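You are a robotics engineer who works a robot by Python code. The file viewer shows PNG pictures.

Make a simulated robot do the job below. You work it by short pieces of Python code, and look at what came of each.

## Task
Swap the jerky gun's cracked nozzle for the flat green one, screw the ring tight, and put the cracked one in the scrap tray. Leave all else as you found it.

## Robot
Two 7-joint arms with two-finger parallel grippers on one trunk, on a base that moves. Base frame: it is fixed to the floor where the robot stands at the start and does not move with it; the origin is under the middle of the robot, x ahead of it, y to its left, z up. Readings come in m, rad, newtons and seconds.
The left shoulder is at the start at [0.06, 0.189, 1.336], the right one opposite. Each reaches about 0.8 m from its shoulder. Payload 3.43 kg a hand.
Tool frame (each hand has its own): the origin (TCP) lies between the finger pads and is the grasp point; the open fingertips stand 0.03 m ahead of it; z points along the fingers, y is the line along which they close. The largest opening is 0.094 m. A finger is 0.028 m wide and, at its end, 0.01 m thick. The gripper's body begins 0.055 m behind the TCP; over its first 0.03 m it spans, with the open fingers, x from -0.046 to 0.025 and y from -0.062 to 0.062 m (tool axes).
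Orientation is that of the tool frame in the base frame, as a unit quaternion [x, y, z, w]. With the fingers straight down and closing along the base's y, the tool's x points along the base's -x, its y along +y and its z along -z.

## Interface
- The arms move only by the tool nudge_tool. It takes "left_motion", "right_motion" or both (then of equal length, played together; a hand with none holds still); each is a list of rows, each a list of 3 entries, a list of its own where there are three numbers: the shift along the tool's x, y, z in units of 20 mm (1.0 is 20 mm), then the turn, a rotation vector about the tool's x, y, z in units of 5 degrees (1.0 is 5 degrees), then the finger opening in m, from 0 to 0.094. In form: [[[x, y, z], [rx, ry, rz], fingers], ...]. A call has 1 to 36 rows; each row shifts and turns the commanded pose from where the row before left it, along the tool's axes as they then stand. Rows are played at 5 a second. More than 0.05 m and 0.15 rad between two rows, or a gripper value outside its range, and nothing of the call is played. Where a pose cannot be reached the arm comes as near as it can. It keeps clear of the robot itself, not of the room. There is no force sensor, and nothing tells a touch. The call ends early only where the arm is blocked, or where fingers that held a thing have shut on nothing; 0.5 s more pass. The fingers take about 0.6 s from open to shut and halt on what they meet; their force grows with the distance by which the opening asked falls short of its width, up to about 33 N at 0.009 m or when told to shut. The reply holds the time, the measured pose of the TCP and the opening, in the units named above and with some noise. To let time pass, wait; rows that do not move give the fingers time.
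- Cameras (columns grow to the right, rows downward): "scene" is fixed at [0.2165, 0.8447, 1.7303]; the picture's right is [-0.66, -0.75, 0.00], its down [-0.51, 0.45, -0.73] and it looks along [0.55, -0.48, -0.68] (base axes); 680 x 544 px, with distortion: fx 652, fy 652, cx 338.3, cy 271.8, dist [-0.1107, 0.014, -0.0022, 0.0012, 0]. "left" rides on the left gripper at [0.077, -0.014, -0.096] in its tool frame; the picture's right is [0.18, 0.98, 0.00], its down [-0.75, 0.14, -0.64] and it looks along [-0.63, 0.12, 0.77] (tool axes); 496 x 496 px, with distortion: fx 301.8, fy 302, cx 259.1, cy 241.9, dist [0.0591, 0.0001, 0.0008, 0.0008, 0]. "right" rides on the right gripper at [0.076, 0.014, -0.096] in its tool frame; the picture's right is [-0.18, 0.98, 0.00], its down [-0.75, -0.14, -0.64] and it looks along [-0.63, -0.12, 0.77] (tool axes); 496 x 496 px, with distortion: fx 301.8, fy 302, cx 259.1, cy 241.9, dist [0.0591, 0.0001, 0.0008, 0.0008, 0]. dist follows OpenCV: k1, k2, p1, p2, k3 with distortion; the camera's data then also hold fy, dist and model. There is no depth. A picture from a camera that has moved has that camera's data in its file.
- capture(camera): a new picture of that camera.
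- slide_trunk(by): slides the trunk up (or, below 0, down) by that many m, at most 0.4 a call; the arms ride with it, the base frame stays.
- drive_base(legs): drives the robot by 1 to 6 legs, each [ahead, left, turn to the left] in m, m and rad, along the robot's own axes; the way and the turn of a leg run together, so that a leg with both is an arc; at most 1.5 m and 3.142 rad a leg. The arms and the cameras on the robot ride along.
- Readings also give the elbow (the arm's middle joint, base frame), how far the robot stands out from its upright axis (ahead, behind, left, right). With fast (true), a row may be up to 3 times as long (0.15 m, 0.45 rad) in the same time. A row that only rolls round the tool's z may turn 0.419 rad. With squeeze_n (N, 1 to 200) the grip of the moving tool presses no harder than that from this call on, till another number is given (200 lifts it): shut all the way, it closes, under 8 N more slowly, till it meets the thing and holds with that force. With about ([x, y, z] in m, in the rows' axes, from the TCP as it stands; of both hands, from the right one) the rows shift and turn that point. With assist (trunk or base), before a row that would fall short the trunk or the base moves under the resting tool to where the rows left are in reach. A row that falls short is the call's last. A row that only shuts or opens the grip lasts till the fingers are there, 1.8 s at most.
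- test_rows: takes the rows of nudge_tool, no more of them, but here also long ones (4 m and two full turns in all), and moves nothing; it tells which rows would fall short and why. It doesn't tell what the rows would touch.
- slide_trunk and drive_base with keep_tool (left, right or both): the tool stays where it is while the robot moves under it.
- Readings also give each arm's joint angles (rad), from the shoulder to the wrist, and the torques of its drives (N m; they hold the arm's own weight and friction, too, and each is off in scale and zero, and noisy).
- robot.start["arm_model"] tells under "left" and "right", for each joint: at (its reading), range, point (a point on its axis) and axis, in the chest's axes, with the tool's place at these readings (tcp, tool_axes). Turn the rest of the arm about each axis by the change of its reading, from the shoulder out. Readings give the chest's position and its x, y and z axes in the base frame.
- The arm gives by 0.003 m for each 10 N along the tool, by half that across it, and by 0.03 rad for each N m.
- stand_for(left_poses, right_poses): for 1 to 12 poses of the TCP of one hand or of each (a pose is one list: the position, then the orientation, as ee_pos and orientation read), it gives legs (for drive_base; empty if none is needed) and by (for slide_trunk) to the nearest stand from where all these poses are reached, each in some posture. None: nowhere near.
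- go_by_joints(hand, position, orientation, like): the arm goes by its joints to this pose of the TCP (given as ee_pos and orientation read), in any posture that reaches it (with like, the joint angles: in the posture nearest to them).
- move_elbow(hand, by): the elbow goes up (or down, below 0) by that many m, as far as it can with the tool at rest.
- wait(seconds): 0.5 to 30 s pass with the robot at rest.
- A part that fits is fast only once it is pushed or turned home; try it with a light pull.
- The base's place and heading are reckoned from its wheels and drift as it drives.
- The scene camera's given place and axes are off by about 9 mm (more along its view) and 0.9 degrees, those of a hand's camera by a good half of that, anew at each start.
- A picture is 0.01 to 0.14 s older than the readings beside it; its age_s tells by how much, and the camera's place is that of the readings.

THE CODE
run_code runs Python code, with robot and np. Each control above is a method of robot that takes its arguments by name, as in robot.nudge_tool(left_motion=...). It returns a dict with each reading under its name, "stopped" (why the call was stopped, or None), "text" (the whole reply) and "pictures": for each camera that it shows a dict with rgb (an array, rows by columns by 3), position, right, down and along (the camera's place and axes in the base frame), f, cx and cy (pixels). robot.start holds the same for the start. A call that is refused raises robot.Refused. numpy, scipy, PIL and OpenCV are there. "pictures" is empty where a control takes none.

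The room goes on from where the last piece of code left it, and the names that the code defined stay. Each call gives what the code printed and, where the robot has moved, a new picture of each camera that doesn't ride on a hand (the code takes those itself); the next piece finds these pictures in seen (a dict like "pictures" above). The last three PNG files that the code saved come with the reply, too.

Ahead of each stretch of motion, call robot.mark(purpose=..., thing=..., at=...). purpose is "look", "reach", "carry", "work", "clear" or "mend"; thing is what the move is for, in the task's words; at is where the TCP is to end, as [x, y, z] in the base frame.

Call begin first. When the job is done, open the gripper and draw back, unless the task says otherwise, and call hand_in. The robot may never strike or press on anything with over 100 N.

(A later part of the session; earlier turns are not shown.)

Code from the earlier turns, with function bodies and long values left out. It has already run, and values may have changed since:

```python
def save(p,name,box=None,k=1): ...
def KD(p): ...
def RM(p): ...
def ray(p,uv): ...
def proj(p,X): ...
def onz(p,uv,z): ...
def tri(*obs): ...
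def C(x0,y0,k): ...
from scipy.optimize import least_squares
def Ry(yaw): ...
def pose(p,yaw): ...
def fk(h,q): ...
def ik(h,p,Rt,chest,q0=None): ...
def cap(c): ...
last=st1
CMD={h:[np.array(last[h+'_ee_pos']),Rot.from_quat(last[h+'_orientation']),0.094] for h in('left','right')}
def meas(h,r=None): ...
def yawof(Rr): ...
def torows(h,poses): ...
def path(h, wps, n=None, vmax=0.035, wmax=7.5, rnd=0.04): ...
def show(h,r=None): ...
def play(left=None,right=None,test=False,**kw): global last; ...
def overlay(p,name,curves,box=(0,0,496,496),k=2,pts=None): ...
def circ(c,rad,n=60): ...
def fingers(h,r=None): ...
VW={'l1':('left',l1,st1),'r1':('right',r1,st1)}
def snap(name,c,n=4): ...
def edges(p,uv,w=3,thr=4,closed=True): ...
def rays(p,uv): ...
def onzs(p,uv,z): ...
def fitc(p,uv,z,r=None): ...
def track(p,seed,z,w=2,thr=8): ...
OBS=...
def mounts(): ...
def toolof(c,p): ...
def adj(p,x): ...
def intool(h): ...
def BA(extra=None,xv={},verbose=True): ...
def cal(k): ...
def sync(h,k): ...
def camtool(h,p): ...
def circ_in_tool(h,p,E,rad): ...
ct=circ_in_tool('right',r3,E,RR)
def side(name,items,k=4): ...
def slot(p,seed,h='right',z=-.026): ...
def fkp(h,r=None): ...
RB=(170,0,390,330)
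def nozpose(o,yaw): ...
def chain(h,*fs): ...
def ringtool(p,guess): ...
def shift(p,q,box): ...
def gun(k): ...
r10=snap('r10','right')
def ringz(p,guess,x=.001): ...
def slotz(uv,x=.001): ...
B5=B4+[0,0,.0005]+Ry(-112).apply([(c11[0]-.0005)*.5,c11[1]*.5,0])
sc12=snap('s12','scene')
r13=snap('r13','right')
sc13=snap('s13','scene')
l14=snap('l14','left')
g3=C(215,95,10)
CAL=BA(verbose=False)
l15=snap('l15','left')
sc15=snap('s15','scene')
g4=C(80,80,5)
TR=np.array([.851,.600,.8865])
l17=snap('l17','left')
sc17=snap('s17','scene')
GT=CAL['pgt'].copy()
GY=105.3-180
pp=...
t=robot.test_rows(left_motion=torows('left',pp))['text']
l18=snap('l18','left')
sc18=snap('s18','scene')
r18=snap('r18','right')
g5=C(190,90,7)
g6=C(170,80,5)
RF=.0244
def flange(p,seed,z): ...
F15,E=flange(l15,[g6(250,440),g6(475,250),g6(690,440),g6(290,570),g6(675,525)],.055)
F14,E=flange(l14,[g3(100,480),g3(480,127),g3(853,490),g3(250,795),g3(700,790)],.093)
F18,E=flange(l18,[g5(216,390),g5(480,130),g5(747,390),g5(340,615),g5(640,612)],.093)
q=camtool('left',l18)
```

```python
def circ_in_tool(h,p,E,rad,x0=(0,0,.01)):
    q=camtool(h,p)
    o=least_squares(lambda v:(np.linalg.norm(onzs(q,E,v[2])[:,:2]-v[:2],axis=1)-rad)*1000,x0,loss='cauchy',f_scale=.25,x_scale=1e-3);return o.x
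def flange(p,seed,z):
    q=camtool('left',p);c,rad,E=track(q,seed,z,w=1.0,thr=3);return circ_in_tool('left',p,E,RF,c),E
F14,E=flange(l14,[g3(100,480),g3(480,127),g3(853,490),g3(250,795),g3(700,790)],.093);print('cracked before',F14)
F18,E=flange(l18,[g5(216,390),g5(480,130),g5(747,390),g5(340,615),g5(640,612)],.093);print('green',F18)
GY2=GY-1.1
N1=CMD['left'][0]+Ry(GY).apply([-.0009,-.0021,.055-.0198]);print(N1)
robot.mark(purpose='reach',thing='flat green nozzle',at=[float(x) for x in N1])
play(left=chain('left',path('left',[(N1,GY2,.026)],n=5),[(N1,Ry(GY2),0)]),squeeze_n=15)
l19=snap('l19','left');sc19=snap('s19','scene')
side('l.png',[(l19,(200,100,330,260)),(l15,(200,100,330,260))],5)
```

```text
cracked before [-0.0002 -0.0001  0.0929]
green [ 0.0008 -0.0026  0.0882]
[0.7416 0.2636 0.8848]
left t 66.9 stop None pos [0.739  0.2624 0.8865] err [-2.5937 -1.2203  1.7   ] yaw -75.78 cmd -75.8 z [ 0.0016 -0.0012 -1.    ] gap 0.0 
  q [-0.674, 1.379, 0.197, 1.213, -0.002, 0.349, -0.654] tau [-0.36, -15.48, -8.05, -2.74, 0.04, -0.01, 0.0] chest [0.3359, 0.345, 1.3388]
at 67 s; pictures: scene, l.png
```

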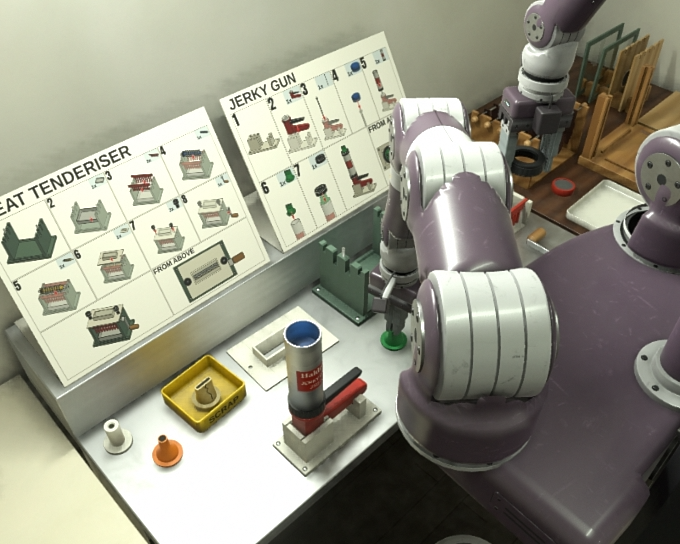

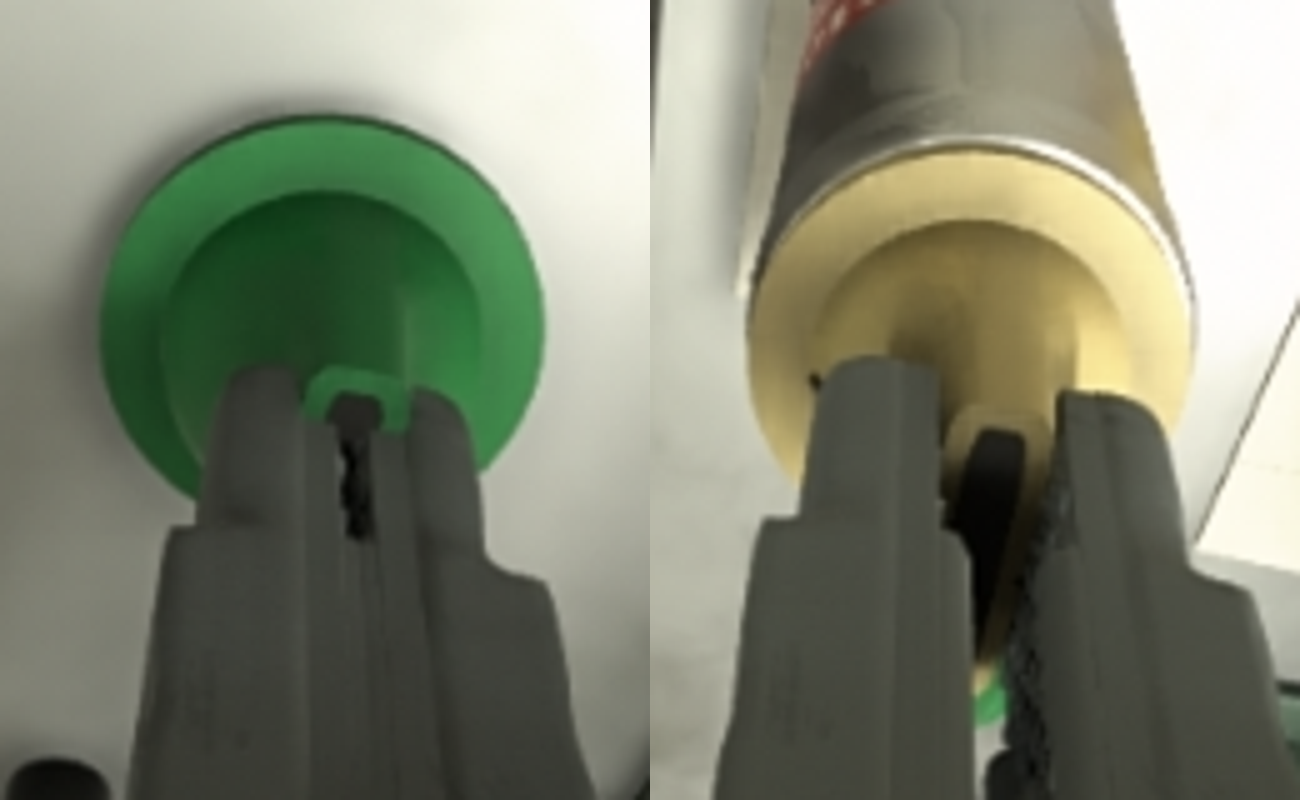

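```python
print(last['text'])
r19=snap('r19','right')
g7=C(200,100,5)
F19,E=flange(l19,[g7(100,330),g7(325,120),g7(544,330),g7(160,470),g7(500,450)],.055);print(F19)
side('a.png',[(sc18,(365,290,420,360)),(sc19,(365,290,420,360))],12)
side('r.png',[(r18,(90,60,170,150)),(r19,(90,60,170,150))],8)
q=dict(l19);q['rgb']=255*(l19['rgb']/255)**.6
overlay(q,'l.png',[],(230,155,310,245),12)
```

```text
time_s: 66.9
left_ee_pos: [0.739, 0.2624, 0.8865]
left_orientation: [0.614, 0.789, 0.0, 0.001]
left_finger_gap: 0.0
left_joint angles: [-0.674, 1.379, 0.197, 1.213, -0.002, 0.349, -0.654]
left_joint torques: [-0.36, -15.48, -8.05, -2.74, 0.04, -0.01, 0.0]
left_elbow: [0.6428, 0.3416, 1.3351]
right_ee_pos: [0.6588, 0.0875, 1.1998]
right_orientation: [0.966, -0.259, 0.002, 0.0]
right_finger_gap: 0.0572
right_joint angles: [0.265, -0.033, 0.539, 2.1, -0.003, 0.532, -2.875]
right_joint torques: [0.12, -8.22, -7.63, -3.56, 0.01, 0.0, -0.01]
right_elbow: [0.4964, 0.1325, 1.6223]
left joints allow a turn about the tool's z of: [2.269, -3.665]
trunk travel left (down, up): [-0.908, 0.082]
robot x, y, heading: [0.3347, 0.3519, 0.005]
stands out: [0.459, 0.263, 0.28, 0.338]
chest position: [0.3359, 0.345, 1.3388]
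chest axes: [[1.0, 0.0049, -0.0012], [-0.0049, 1.0, 0.0011], [0.0013, -0.0011, 1.0]]
[ 0.0033 -0.0001  0.0552]
at 67 s; pictures: a.png, r.png, l.png
```

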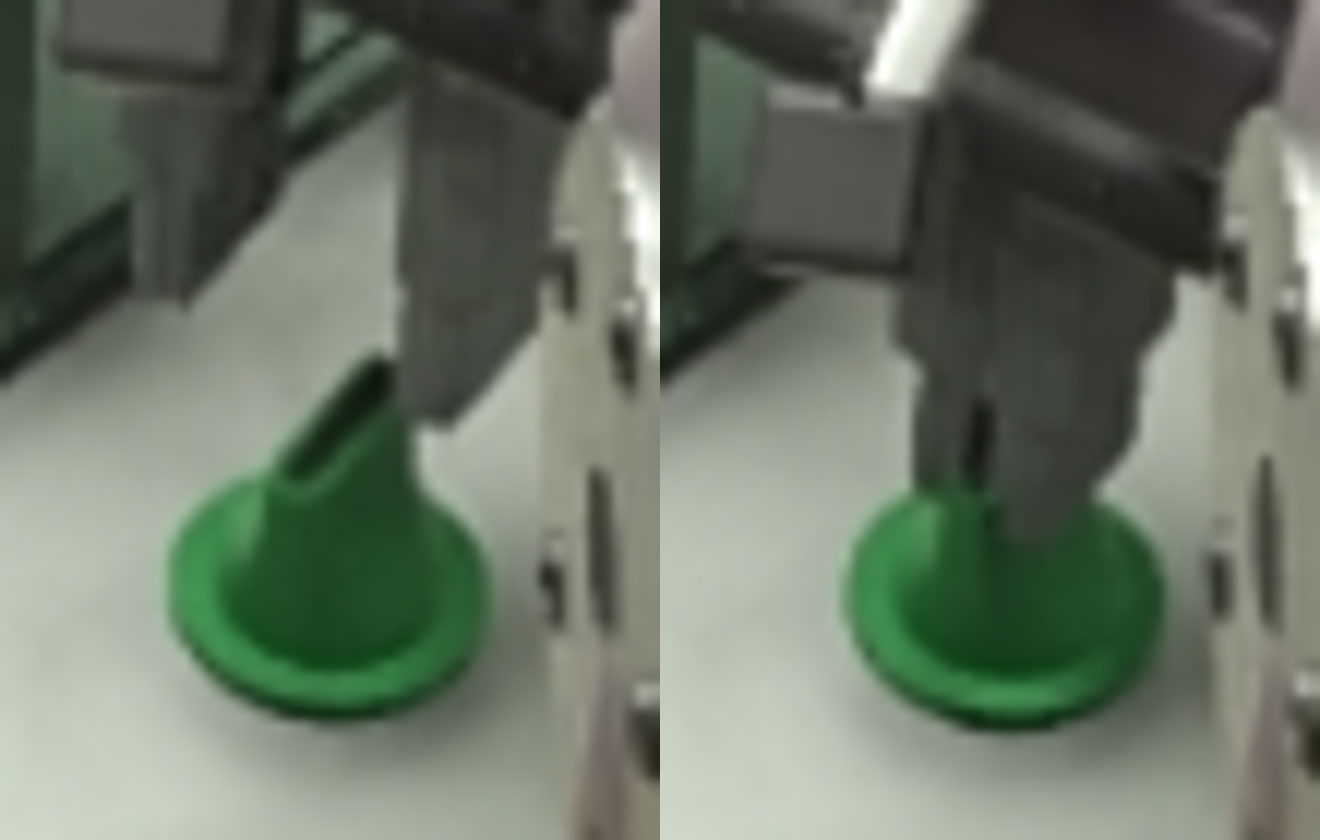

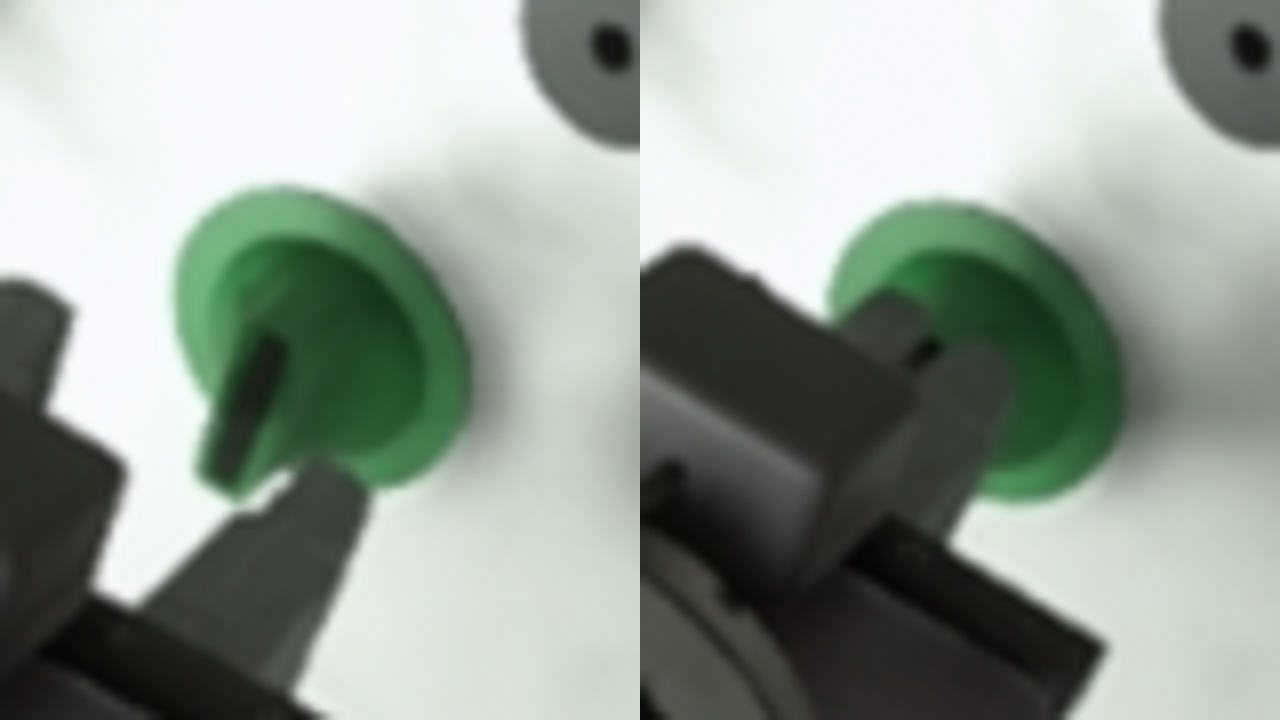

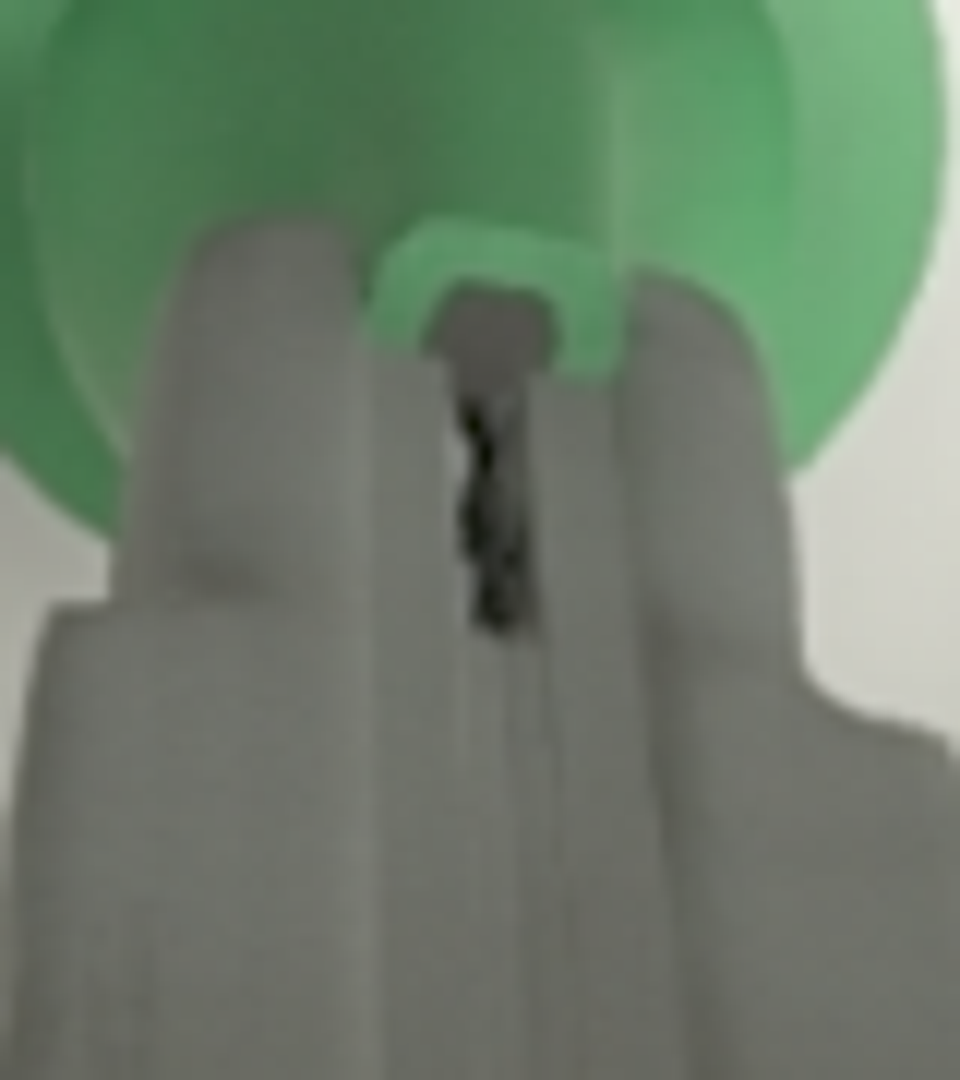

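```python
robot.mark(purpose='mend',thing='flat green nozzle',at=[float(x) for x in N1])
play(left=[(N1,Ry(GY2),.014),(N1,Ry(GY2),.022)])
l20=snap('l20','left');sc20=snap('s20','scene')
side('l.png',[(l20,(200,100,330,260)),(l19,(200,100,330,260))],5)
```

```text
left t 67.8 stop None pos [0.7391 0.2626 0.8864] err [-2.4937 -1.0203  1.6   ] yaw -75.87 cmd -75.8 z [-0.0009 -0.0044 -1.    ] gap 0.022 
  q [-0.67, 1.377, 0.199, 1.215, 0.016, 0.346, -0.674] tau [-0.99, -15.99, -8.32, -2.96, -0.02, 0.02, 0.05] chest [0.3361, 0.3451, 1.3388]
at 68 s; pictures: scene, l.png
```

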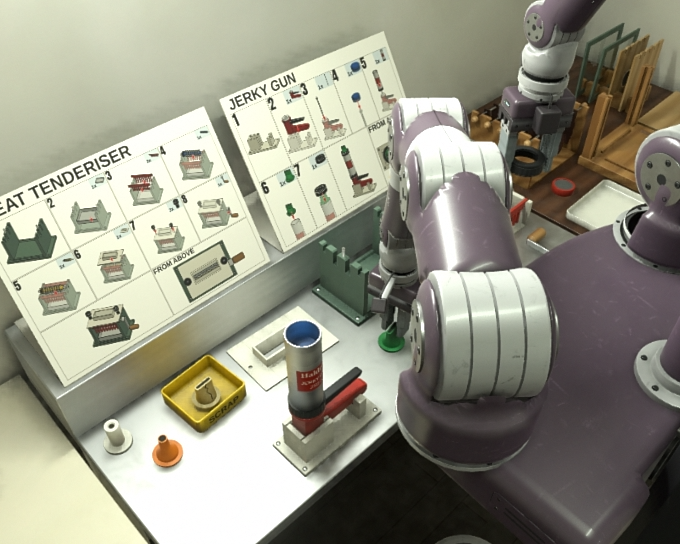

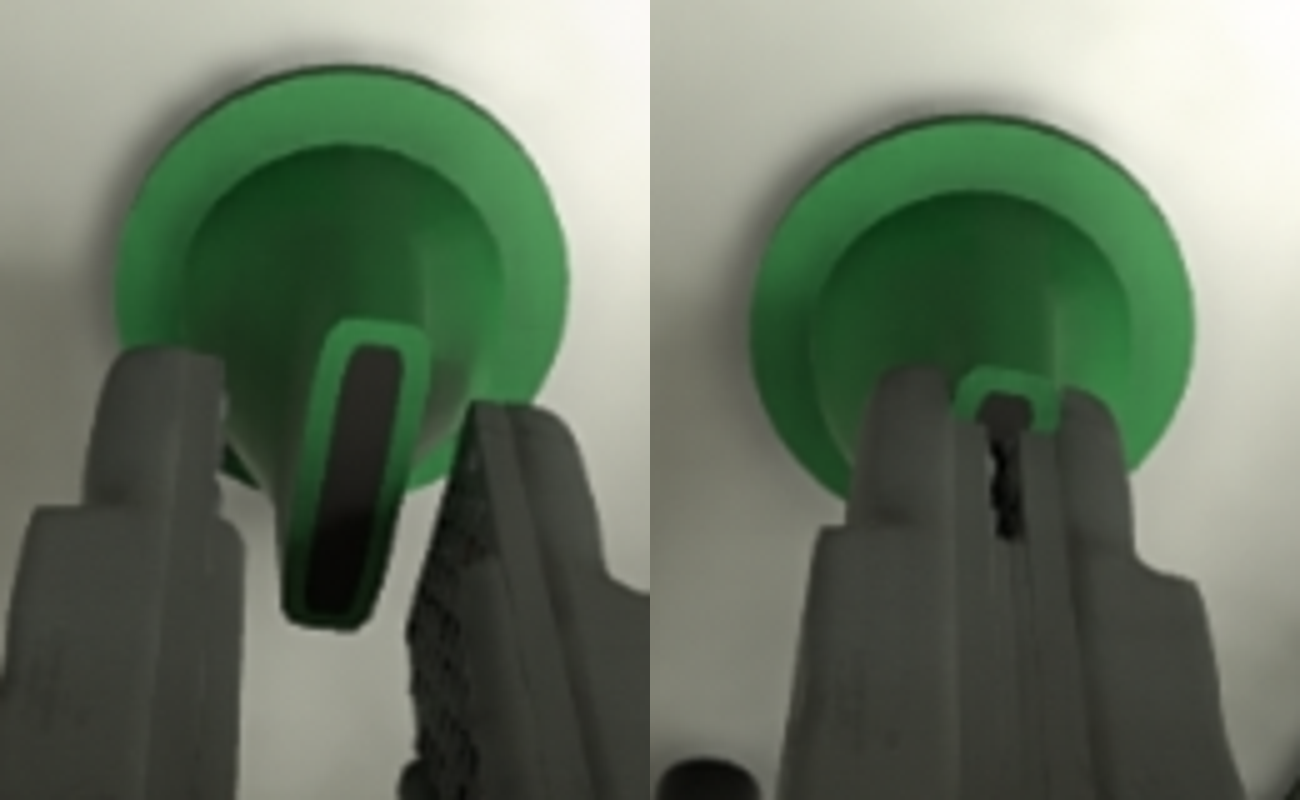

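```python
F20,E=flange(l20,[g7(115,285),g7(345,70),g7(568,280),g7(430,485),g7(545,375)],.055);print(F20)
q=camtool('left',l20);z=F20[2]-.0345
u,v=onz(q,g7(378,344),z),onz(q,g7(326,615),z);m=(u+v)/2;an=np.degrees(np.arctan2(*(u-v)[1::-1]));print(m,an,np.linalg.norm(u-v))
off=(m[:2]+F20[:2])/2
N2=N1+Ry(GY2).apply([off[0],off[1],F20[2]-.0500]);GY3=GY2-an;print(N2,GY3)
assert np.linalg.norm(N2-N1)<.015 and abs(an)<6
robot.mark(purpose='mend',thing='flat green nozzle',at=[float(x) for x in N2])
play(left=chain('left',path('left',[(N2,GY3,.018)],n=3),[(N2,Ry(GY3),.018),(N2,Ry(GY3),0)]),squeeze_n=7)
l21=snap('l21','left');sc21=snap('s21','scene')
side('l.png',[(l21,(200,100,330,260)),(l15,(200,100,330,260))],5)
```

```text
[0.0081 0.0011 0.0557]
[0.007  0.0012 0.0212] -2.238513736223943 0.02897645245505631
[0.7408 0.2712 0.8791] -73.56148626377606
left t 69.7 stop None pos [0.7418 0.2696 0.8799] err [ 0.9589 -1.6455  0.833 ] yaw -73.49 cmd -73.56 z [-0.002 -0.006 -1.   ] gap 0.0114 
  q [-0.656, 1.389, 0.208, 1.213, 0.017, 0.33, -0.651] tau [-0.45, -16.58, -8.03, -2.46, 0.04, -0.06, 0.01] chest [0.3361, 0.345, 1.3388]
at 70 s; pictures: scene, l.png
```

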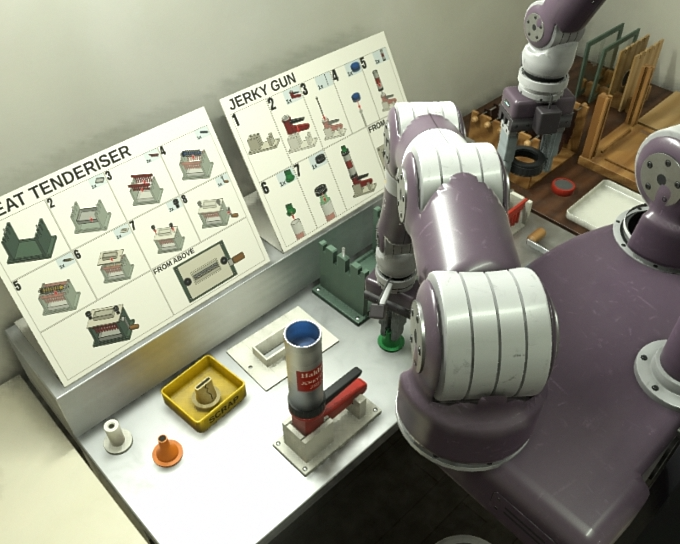

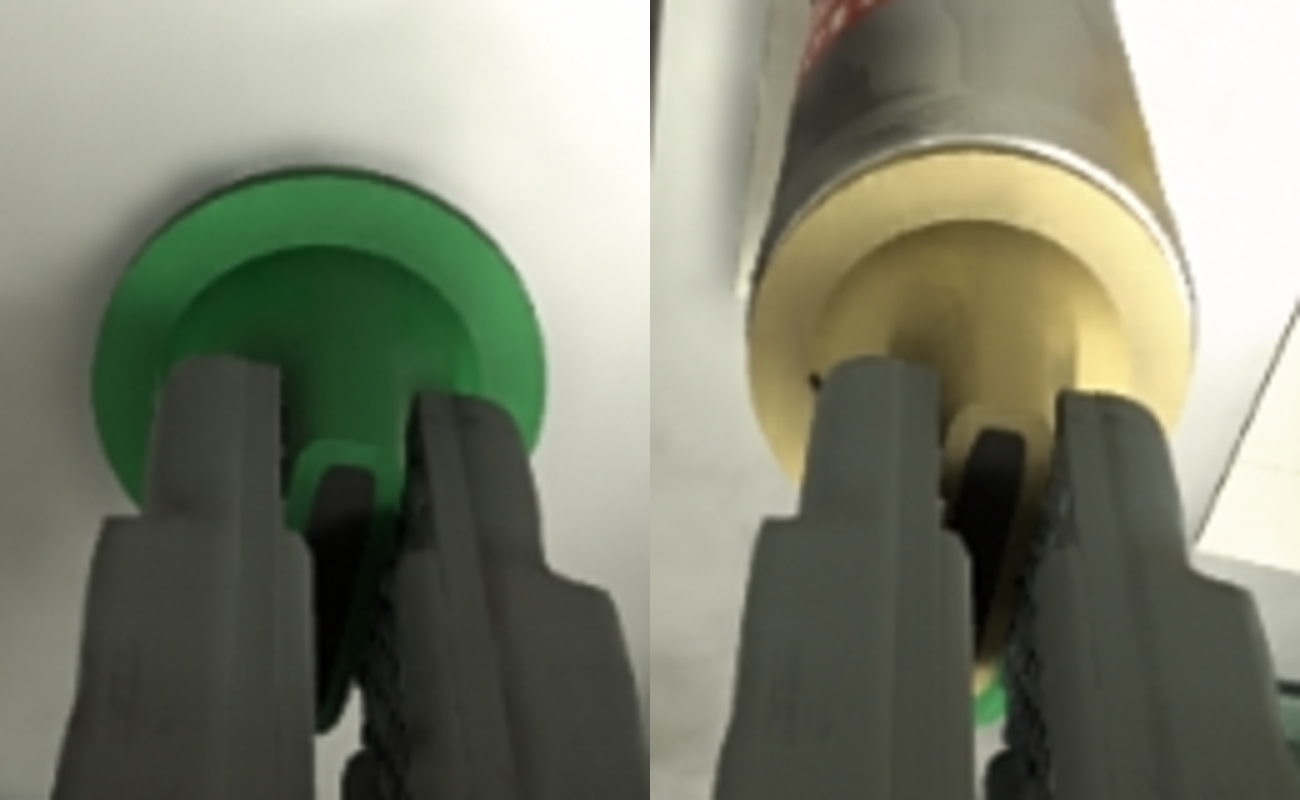

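```python
F21,E=flange(l21,[g7(91,380),g7(325,173),g7(547,380),g7(135,505),g7(535,450)],.05);print(F21)
H=np.array([.6687,.5190,1.167]);HY=-86
pp=chain('left',[(N2+[0,0,.005],Ry(GY3),0)],lambda:path('left',[(N2+[0,0,.06],GY3,0),([.715,.33,1.11],-78,0),([.685,.43,1.195],-83,0),([H[0],H[1]-.012,1.195],HY,0),(H,HY,0)],vmax=.038))
t=robot.test_rows(left_motion=torows('left',pp))['text'];print(len(pp),t)
assert 'every row' in t
robot.mark(purpose='carry',thing='flat green nozzle',at=[.6687,.519,1.146])
play(left=pp)
l22=snap('l22','left');sc22=snap('s22','scene')
overlay(l22,'l.png',[],(200,100,330,230),8);side('a.png',[(sc22,(270,280,340,370)),(sc15,(270,280,340,370))],9)
```

```text
[ 0.0005 -0.      0.0485]
16 every row is in reach
left t 73.3 stop None pos [0.6709 0.5197 1.1664] err [ 2.2  0.7 -0.6] yaw -85.87 cmd -86.0 z [-0.0025 -0.0086 -1.    ] gap 0.0114 
  q [-0.059, 0.213, 0.328, 2.229, 0.023, 0.372, -1.466] tau [-1.09, -8.8, -6.31, -2.52, 0.02, -0.09, 0.01] chest [0.3363, 0.3459, 1.3397]
at 73 s; pictures: scene, l.png, a.png
```

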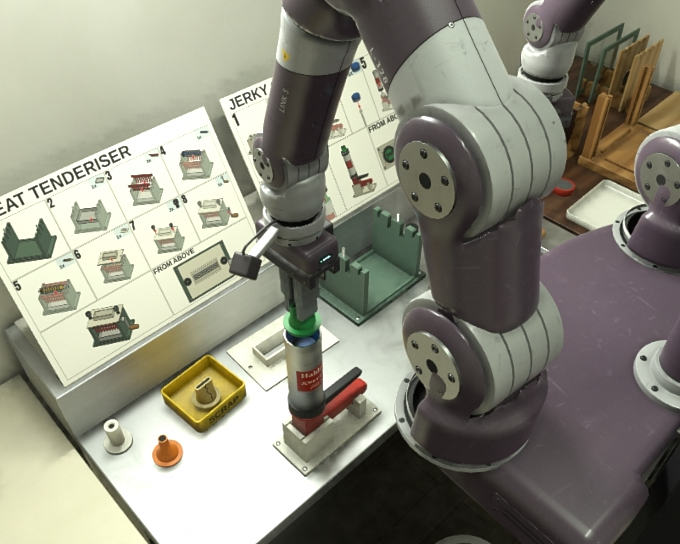

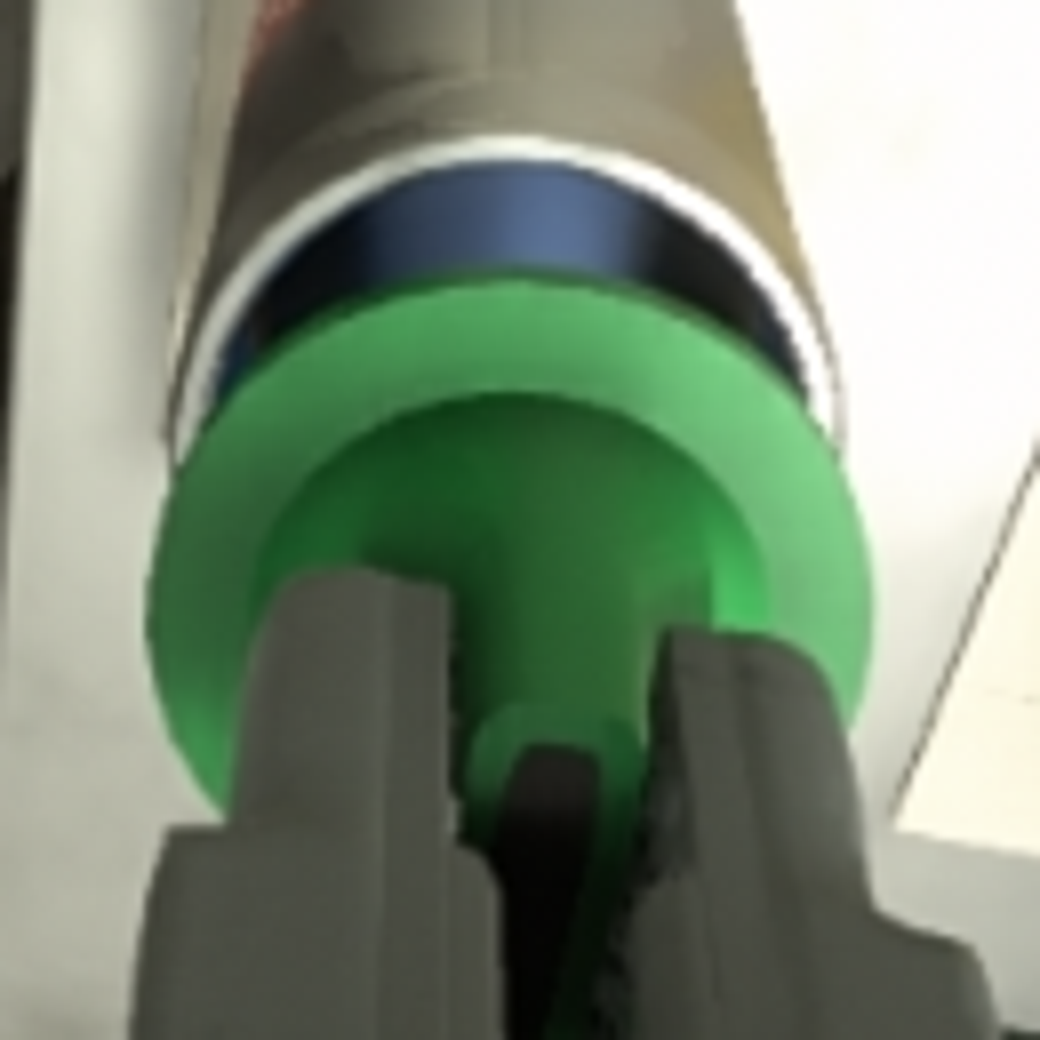

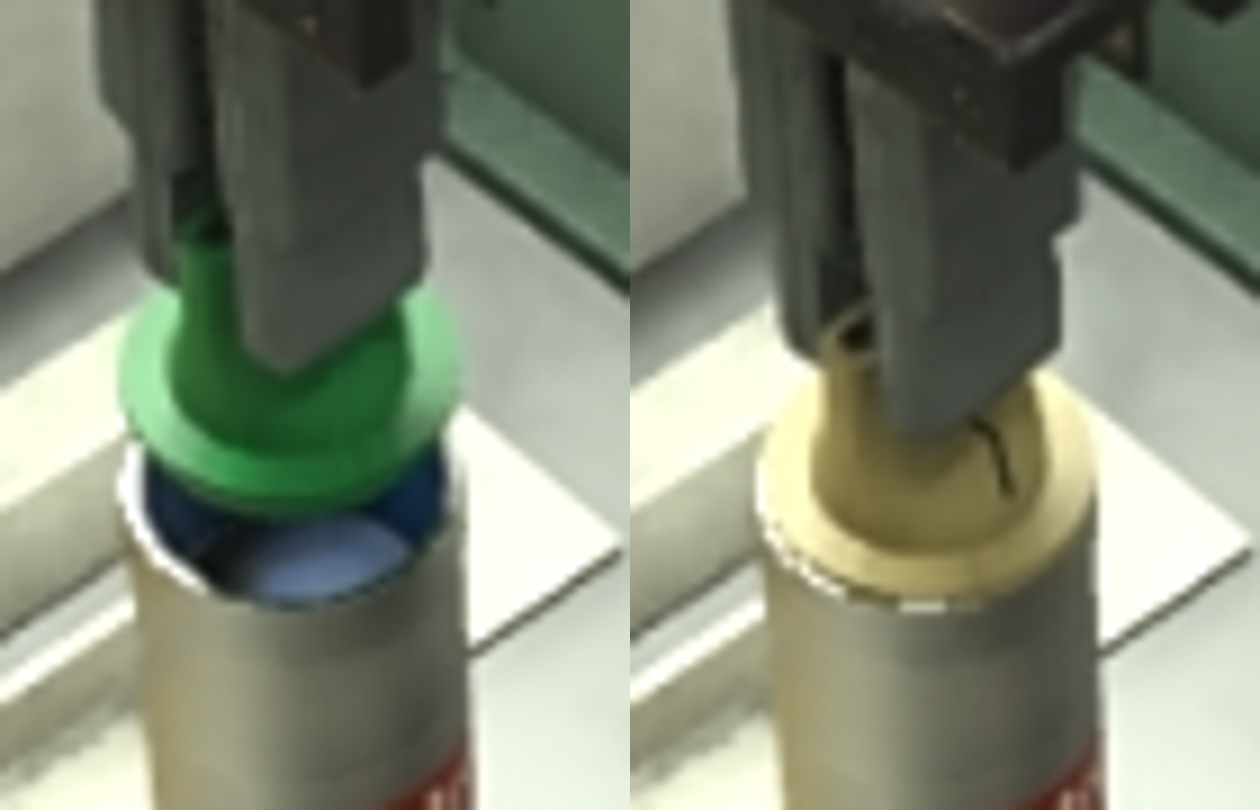

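```python
g8=C(200,100,8);q=camtool('left',l22)
F22,E=flange(l22,[g7(91,380),g7(325,173),g7(547,380),g7(135,505),g7(535,450)],.05);print(F22,fkp('left'),toolof('left',l22)[0],toolof('left',l15)[0])
seed=[g8(218,385),g8(300,243),g8(520,160),g8(720,235),g8(805,375)]
for z in(.069,.071,.073):
    c,rad,_=fitc(q,seed,z);t=np.linspace(-1.25,1.25,50)-.18
    E2=edges(q,proj(q,c+rad*np.c_[np.cos(t),np.sin(t),0*t]),1.2,10);print(fitc(q,E2,z)[:2])
print('down in tool',meas('left')[1].inv().apply([0,0,-1]))
g9=C(270,280,9);qs=cal('s22')
cb=track(cal('s16'),[C(210,240,7)(*u) for u in[(530,660),(655,565),(768,655),(645,745)]],1.0955,w=1)[:2];print(cb)
for z in(1.116,1.118,1.12):print(track(qs,[g9(120,372),g9(463,372),g9(290,497),g9(165,292),g9(425,295)],z,w=1,thr=4)[:2])
```

```text
[ 0.0006 -0.0001  0.0485] [0.6695 0.5174 1.169 ] [0.6696 0.5198 1.1675] [0.6687 0.5196 1.1521]
(array([ 0.003 , -0.0004,  0.069 ]), np.float64(0.022199222102104763))
(array([ 0.0021, -0.0002,  0.071 ]), np.float64(0.02246588452853756))
(array([ 0.0012, -0.    ,  0.073 ]), np.float64(0.02273254075955539))
down in tool [0.0084 0.0031 1.    ]
(array([0.6683, 0.5204, 1.0955]), np.float64(0.022315859529433324))
(array([0.6709, 0.5182, 1.116 ]), np.float64(0.02479460542778946))
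(array([0.6694, 0.5192, 1.118 ]), np.float64(0.024715101236585182))
(array([0.6679, 0.5203, 1.12  ]), np.float64(0.024634401177276333))
at 73 s; pictures: none, as the robot has not moved
```

```python
S0=H+[-.0005,.0011,-.022]
robot.mark(purpose='carry',thing='flat green nozzle',at=[float(x) for x in S0])
play(left=[(S0+[0,0,dz],Ry(HY),0) for dz in(.018,.012,.007,.004,.0015,0)])
l23=snap('l23','left');sc23=snap('s23','scene');print(fkp('left'),gun('s23'))
side('l.png',[(l23,(200,100,330,230)),(l15,(200,100,330,230))],5);side('a.png',[(sc23,(270,280,340,370)),(sc15,(270,280,340,370))],9)
```

```text
left t 74.7 stop None pos [0.6692 0.5197 1.146 ] err [ 1.  -0.4  1. ] yaw -85.87 cmd -86.0 z [-0.0026 -0.0058 -1.    ] gap 0.0114 
  q [-0.058, 0.264, 0.368, 2.215, 0.021, 0.297, -1.468] tau [-0.88, -7.1, -5.3, -2.19, 0.01, -0.15, 0.1] chest [0.3358, 0.3459, 1.3398]
[0.6681 0.5182 1.1474] [array([ 0.52, -0.12]), array([ 0.2 , -0.04]), array([-0.14, -0.41]), array([-0.01,  0.01])]
at 75 s; pictures: scene, l.png, a.png
```

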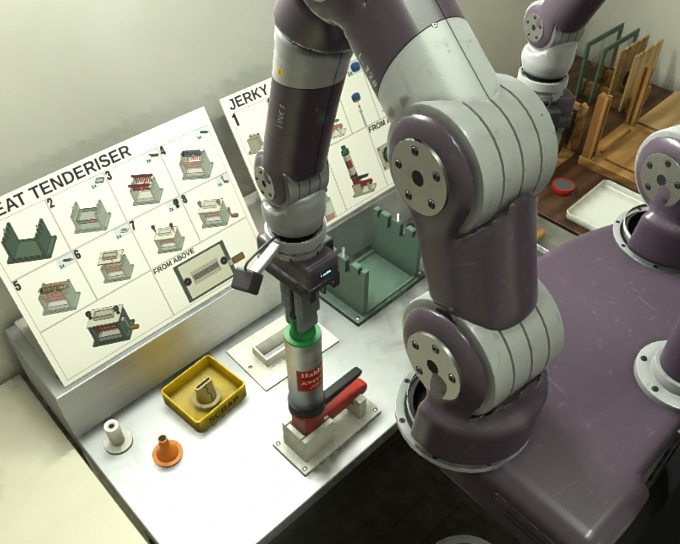

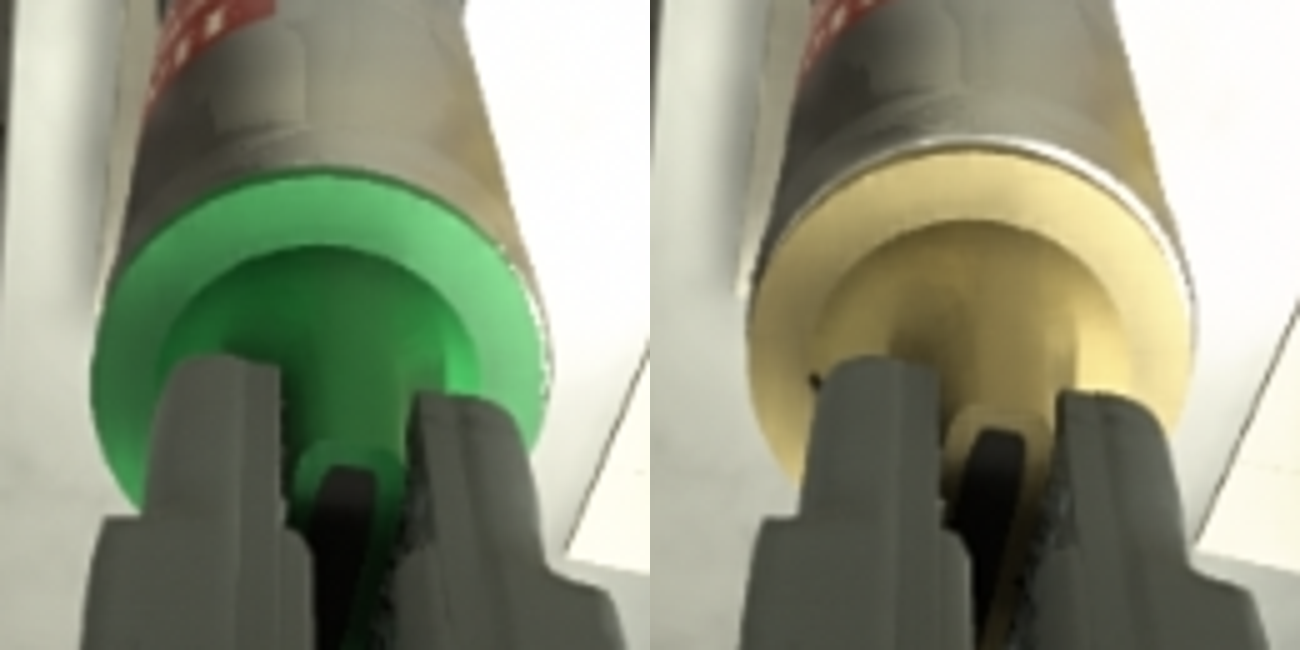

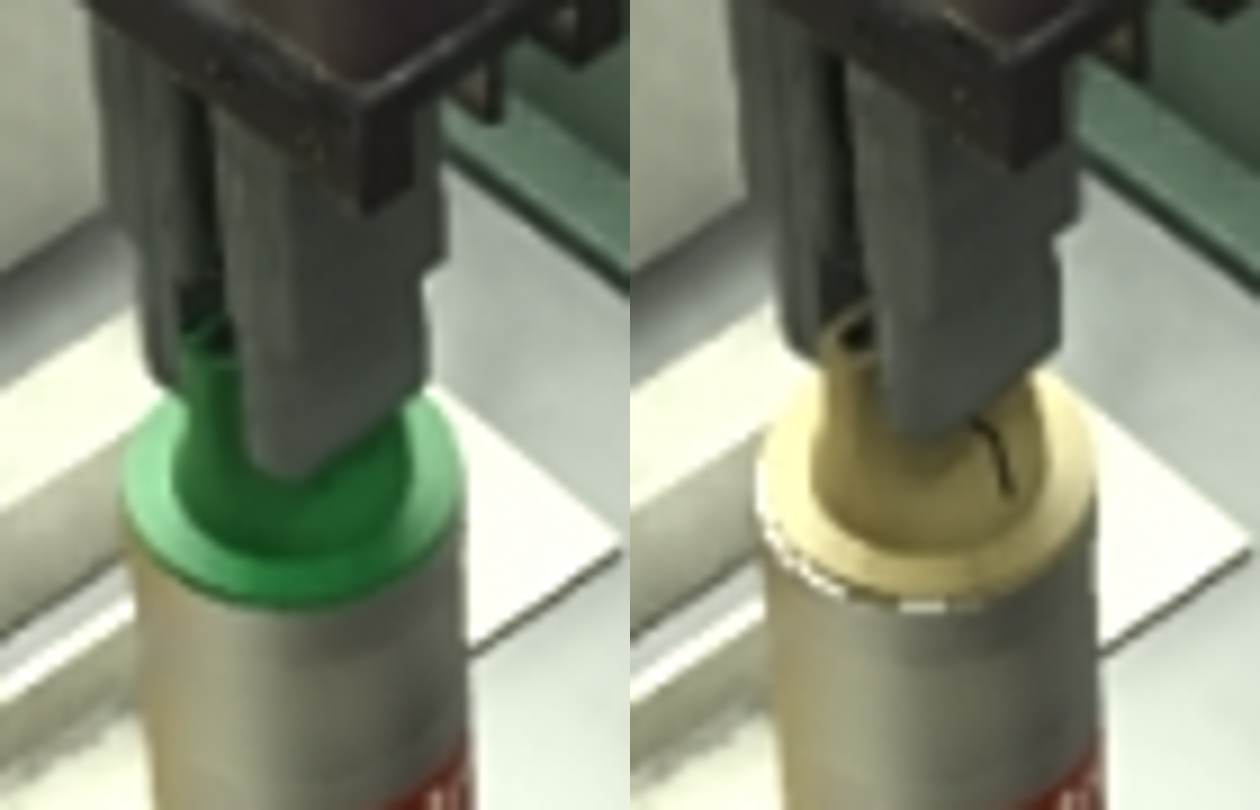

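```python
x,y=B5[:2]-[.0002,.0002]
LP=np.array([.63,.745,1.27])
pl=chain('left',[(S0,Ry(HY),.026)],lambda:path('left',[(S0+[0,0,.055],HY,.034),(LP,-80,.094)],vmax=.036))
pr=path('right',[([.68,.33,1.2],192,0),([x,y-.02,1.2],217,0),([x,y,1.178],220,0)],vmax=.04)
pr=[tuple(CMD['right'])]*3+pr
for i,(u,v) in enumerate(zip(pr,pl+[pl[-1]]*10)):print(i,round(v[0][1]-u[0][1],3),end='; ')
n=len(pr);pl=pl+[pl[-1]]*(n-len(pl))
t=robot.test_rows(left_motion=torows('left',pl),right_motion=torows('right',pr))['text'];print(t)
assert 'every row' in t
robot.mark(purpose='carry',thing='ring',at=[float(x),float(y),1.115])
play(left=pl,right=pr)
r24=snap('r24','right');l24=snap('l24','left');sc24=snap('s24','scene');print(fkp('right'),fkp('right',VW['r13'][2]),ringtool(r24,ct+[.001,0,0])[0])
side('r.png',[(r24,(190,60,360,300)),(r13,(190,60,360,300))],4);side('a.png',[(sc24,(260,250,350,370)),(sc13,(260,250,350,370))],7);overlay(l24,'l.png',[],(170,120,350,320),5)
```

```text
0 0.43; 1 0.43; 2 0.431; 3 0.43; 4 0.432; 5 0.426; 6 0.42; 7 0.414; 8 0.408; 9 0.402; 10 0.389; 11 0.363; 12 0.327; 13 0.291; 14 0.255; 15 0.233; 16 0.225; every row is in reach
left t 79.5 stop None pos [0.6296 0.7461 1.2702] err [-0.4  1.1  0.2] yaw -79.86 cmd -80.0 z [-0.0067 -0.0048 -1.    ] gap 0.0936 
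  q [0.721, 0.129, 0.155, 2.063, 0.0, 0.801, -2.119] tau [-0.24, -7.75, -7.0, -4.61, 0.04, -0.06, -0.02] chest [0.3357, 0.3495, 1.34]
right t 79.5 stop None pos [0.6693 0.5201 1.1788] err [-0.9467 -0.3449  0.8   ] yaw -140.38 cmd 220.0 z [ 0.0005  0.0044 -1.    ] gap 0.0572 
  q [-0.915, 0.552, 0.358, 1.419, 0.003, 0.808, -2.916] tau [0.14, -17.07, -10.0, -4.64, 0.0, 0.04, 0.03] chest [0.3357, 0.3495, 1.34]
[0.6687 0.5186 1.1797] [0.6693 0.5178 1.1828] [ 0.0004 -0.0002  0.0056]
at 80 s; pictures: scene, r.png, a.png, l.png
```

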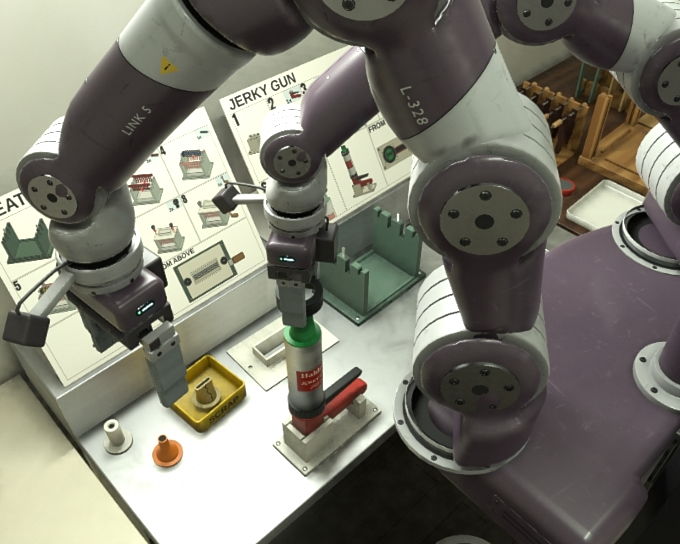

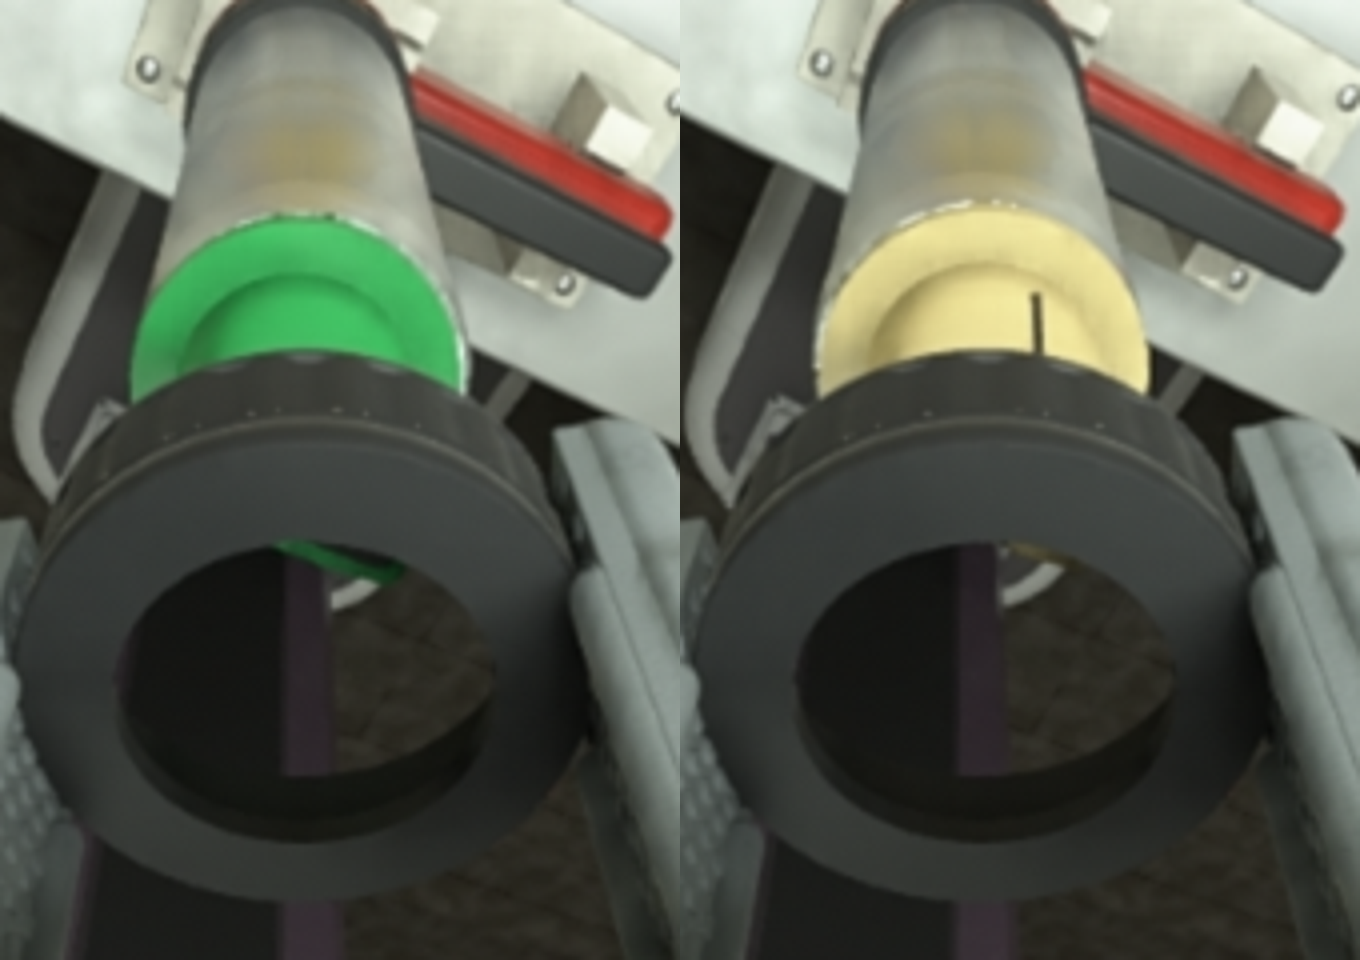

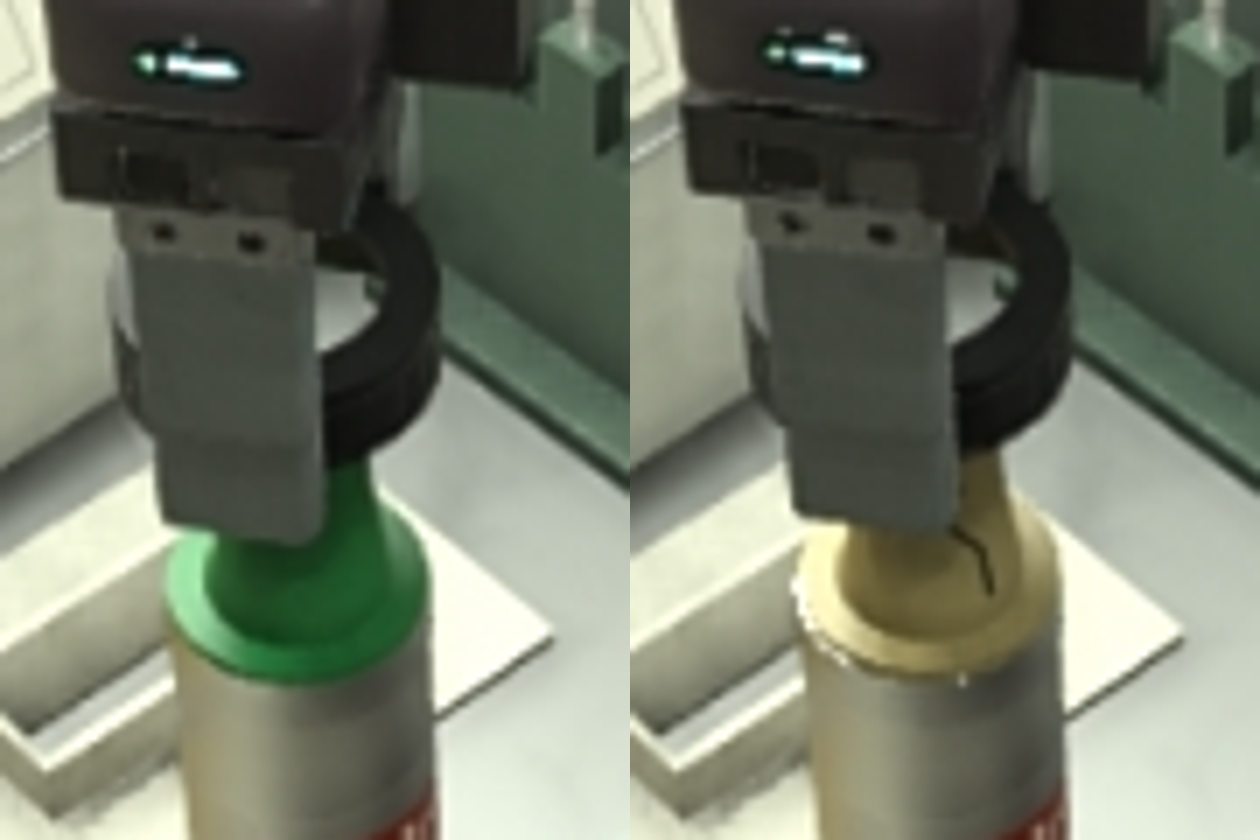

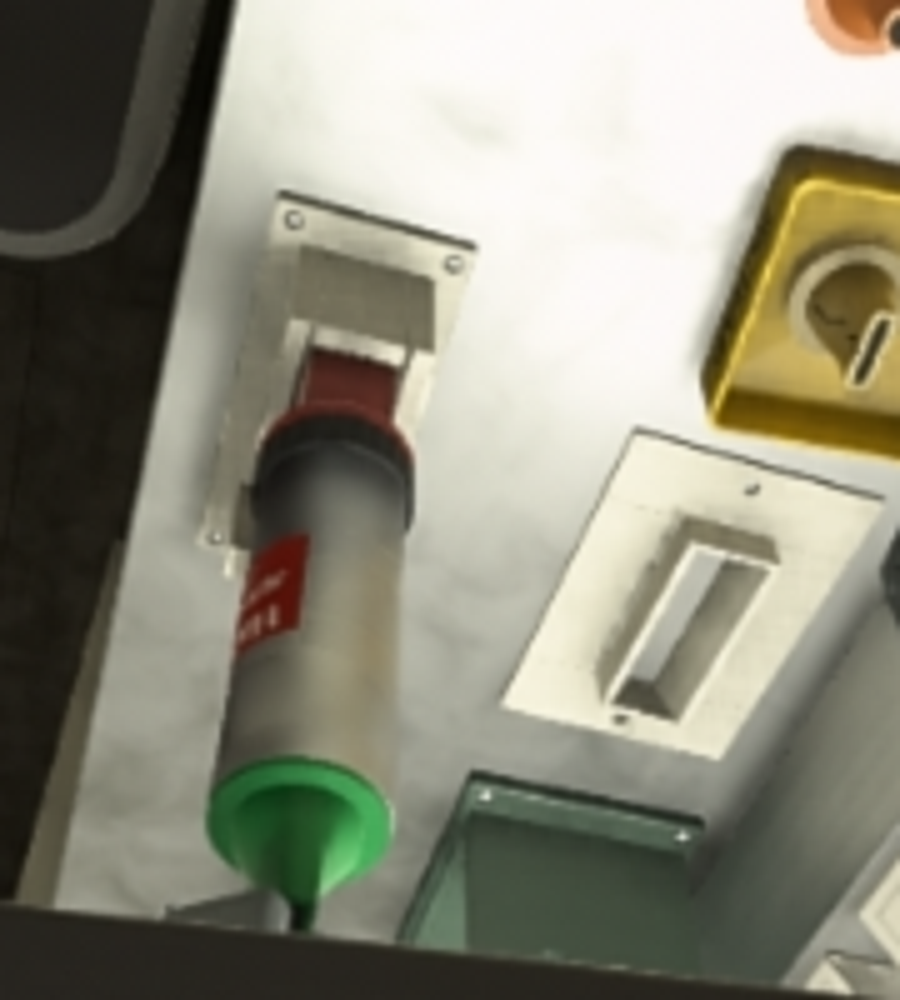

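```python
x2,y2=x-.0001,y+.0001
robot.mark(purpose='carry',thing='ring',at=[float(x2),float(y2),1.1145])
play(right=[(np.array([x2,y2,z]),Ry(220),0) for z in(1.173,1.163,1.151,1.14,1.131,1.125,1.121,1.118,1.116,1.1145)])
r25=snap('r25','right');l25=snap('l25','left');sc25=snap('s25','scene');print(fkp('right'),ringtool(r25,ct+[.001,0,0])[0],gun('s25'))
side('r.png',[(r25,RB),(r10,RB)],3);side('a.png',[(sc25,(260,270,350,390)),(sc12,(260,270,350,390))],7);overlay(l25,'l.png',[],(180,220,280,320),8)
```

```text
right t 81.8 stop None pos [0.6695 0.5205 1.1155] err [-0.6467 -0.0449  1.    ] yaw -140.23 cmd 220.0 z [ 0.0007 -0.0019 -1.    ] gap 0.0572 
  q [-0.916, 0.663, 0.412, 1.386, -0.005, 0.679, -2.909] tau [-0.05, -18.77, -9.54, -4.31, 0.12, -0.47, 0.0] chest [0.3357, 0.3498, 1.34]
[0.6694 0.5187 1.117 ] [ 0.0006 -0.0002  0.0056] [array([-0.11, -0.28]), array([-0.04, -0.02]), array([-0.39, -0.24]), array([0.01, 0.  ])]
at 82 s; pictures: scene, r.png, a.png, l.png
```

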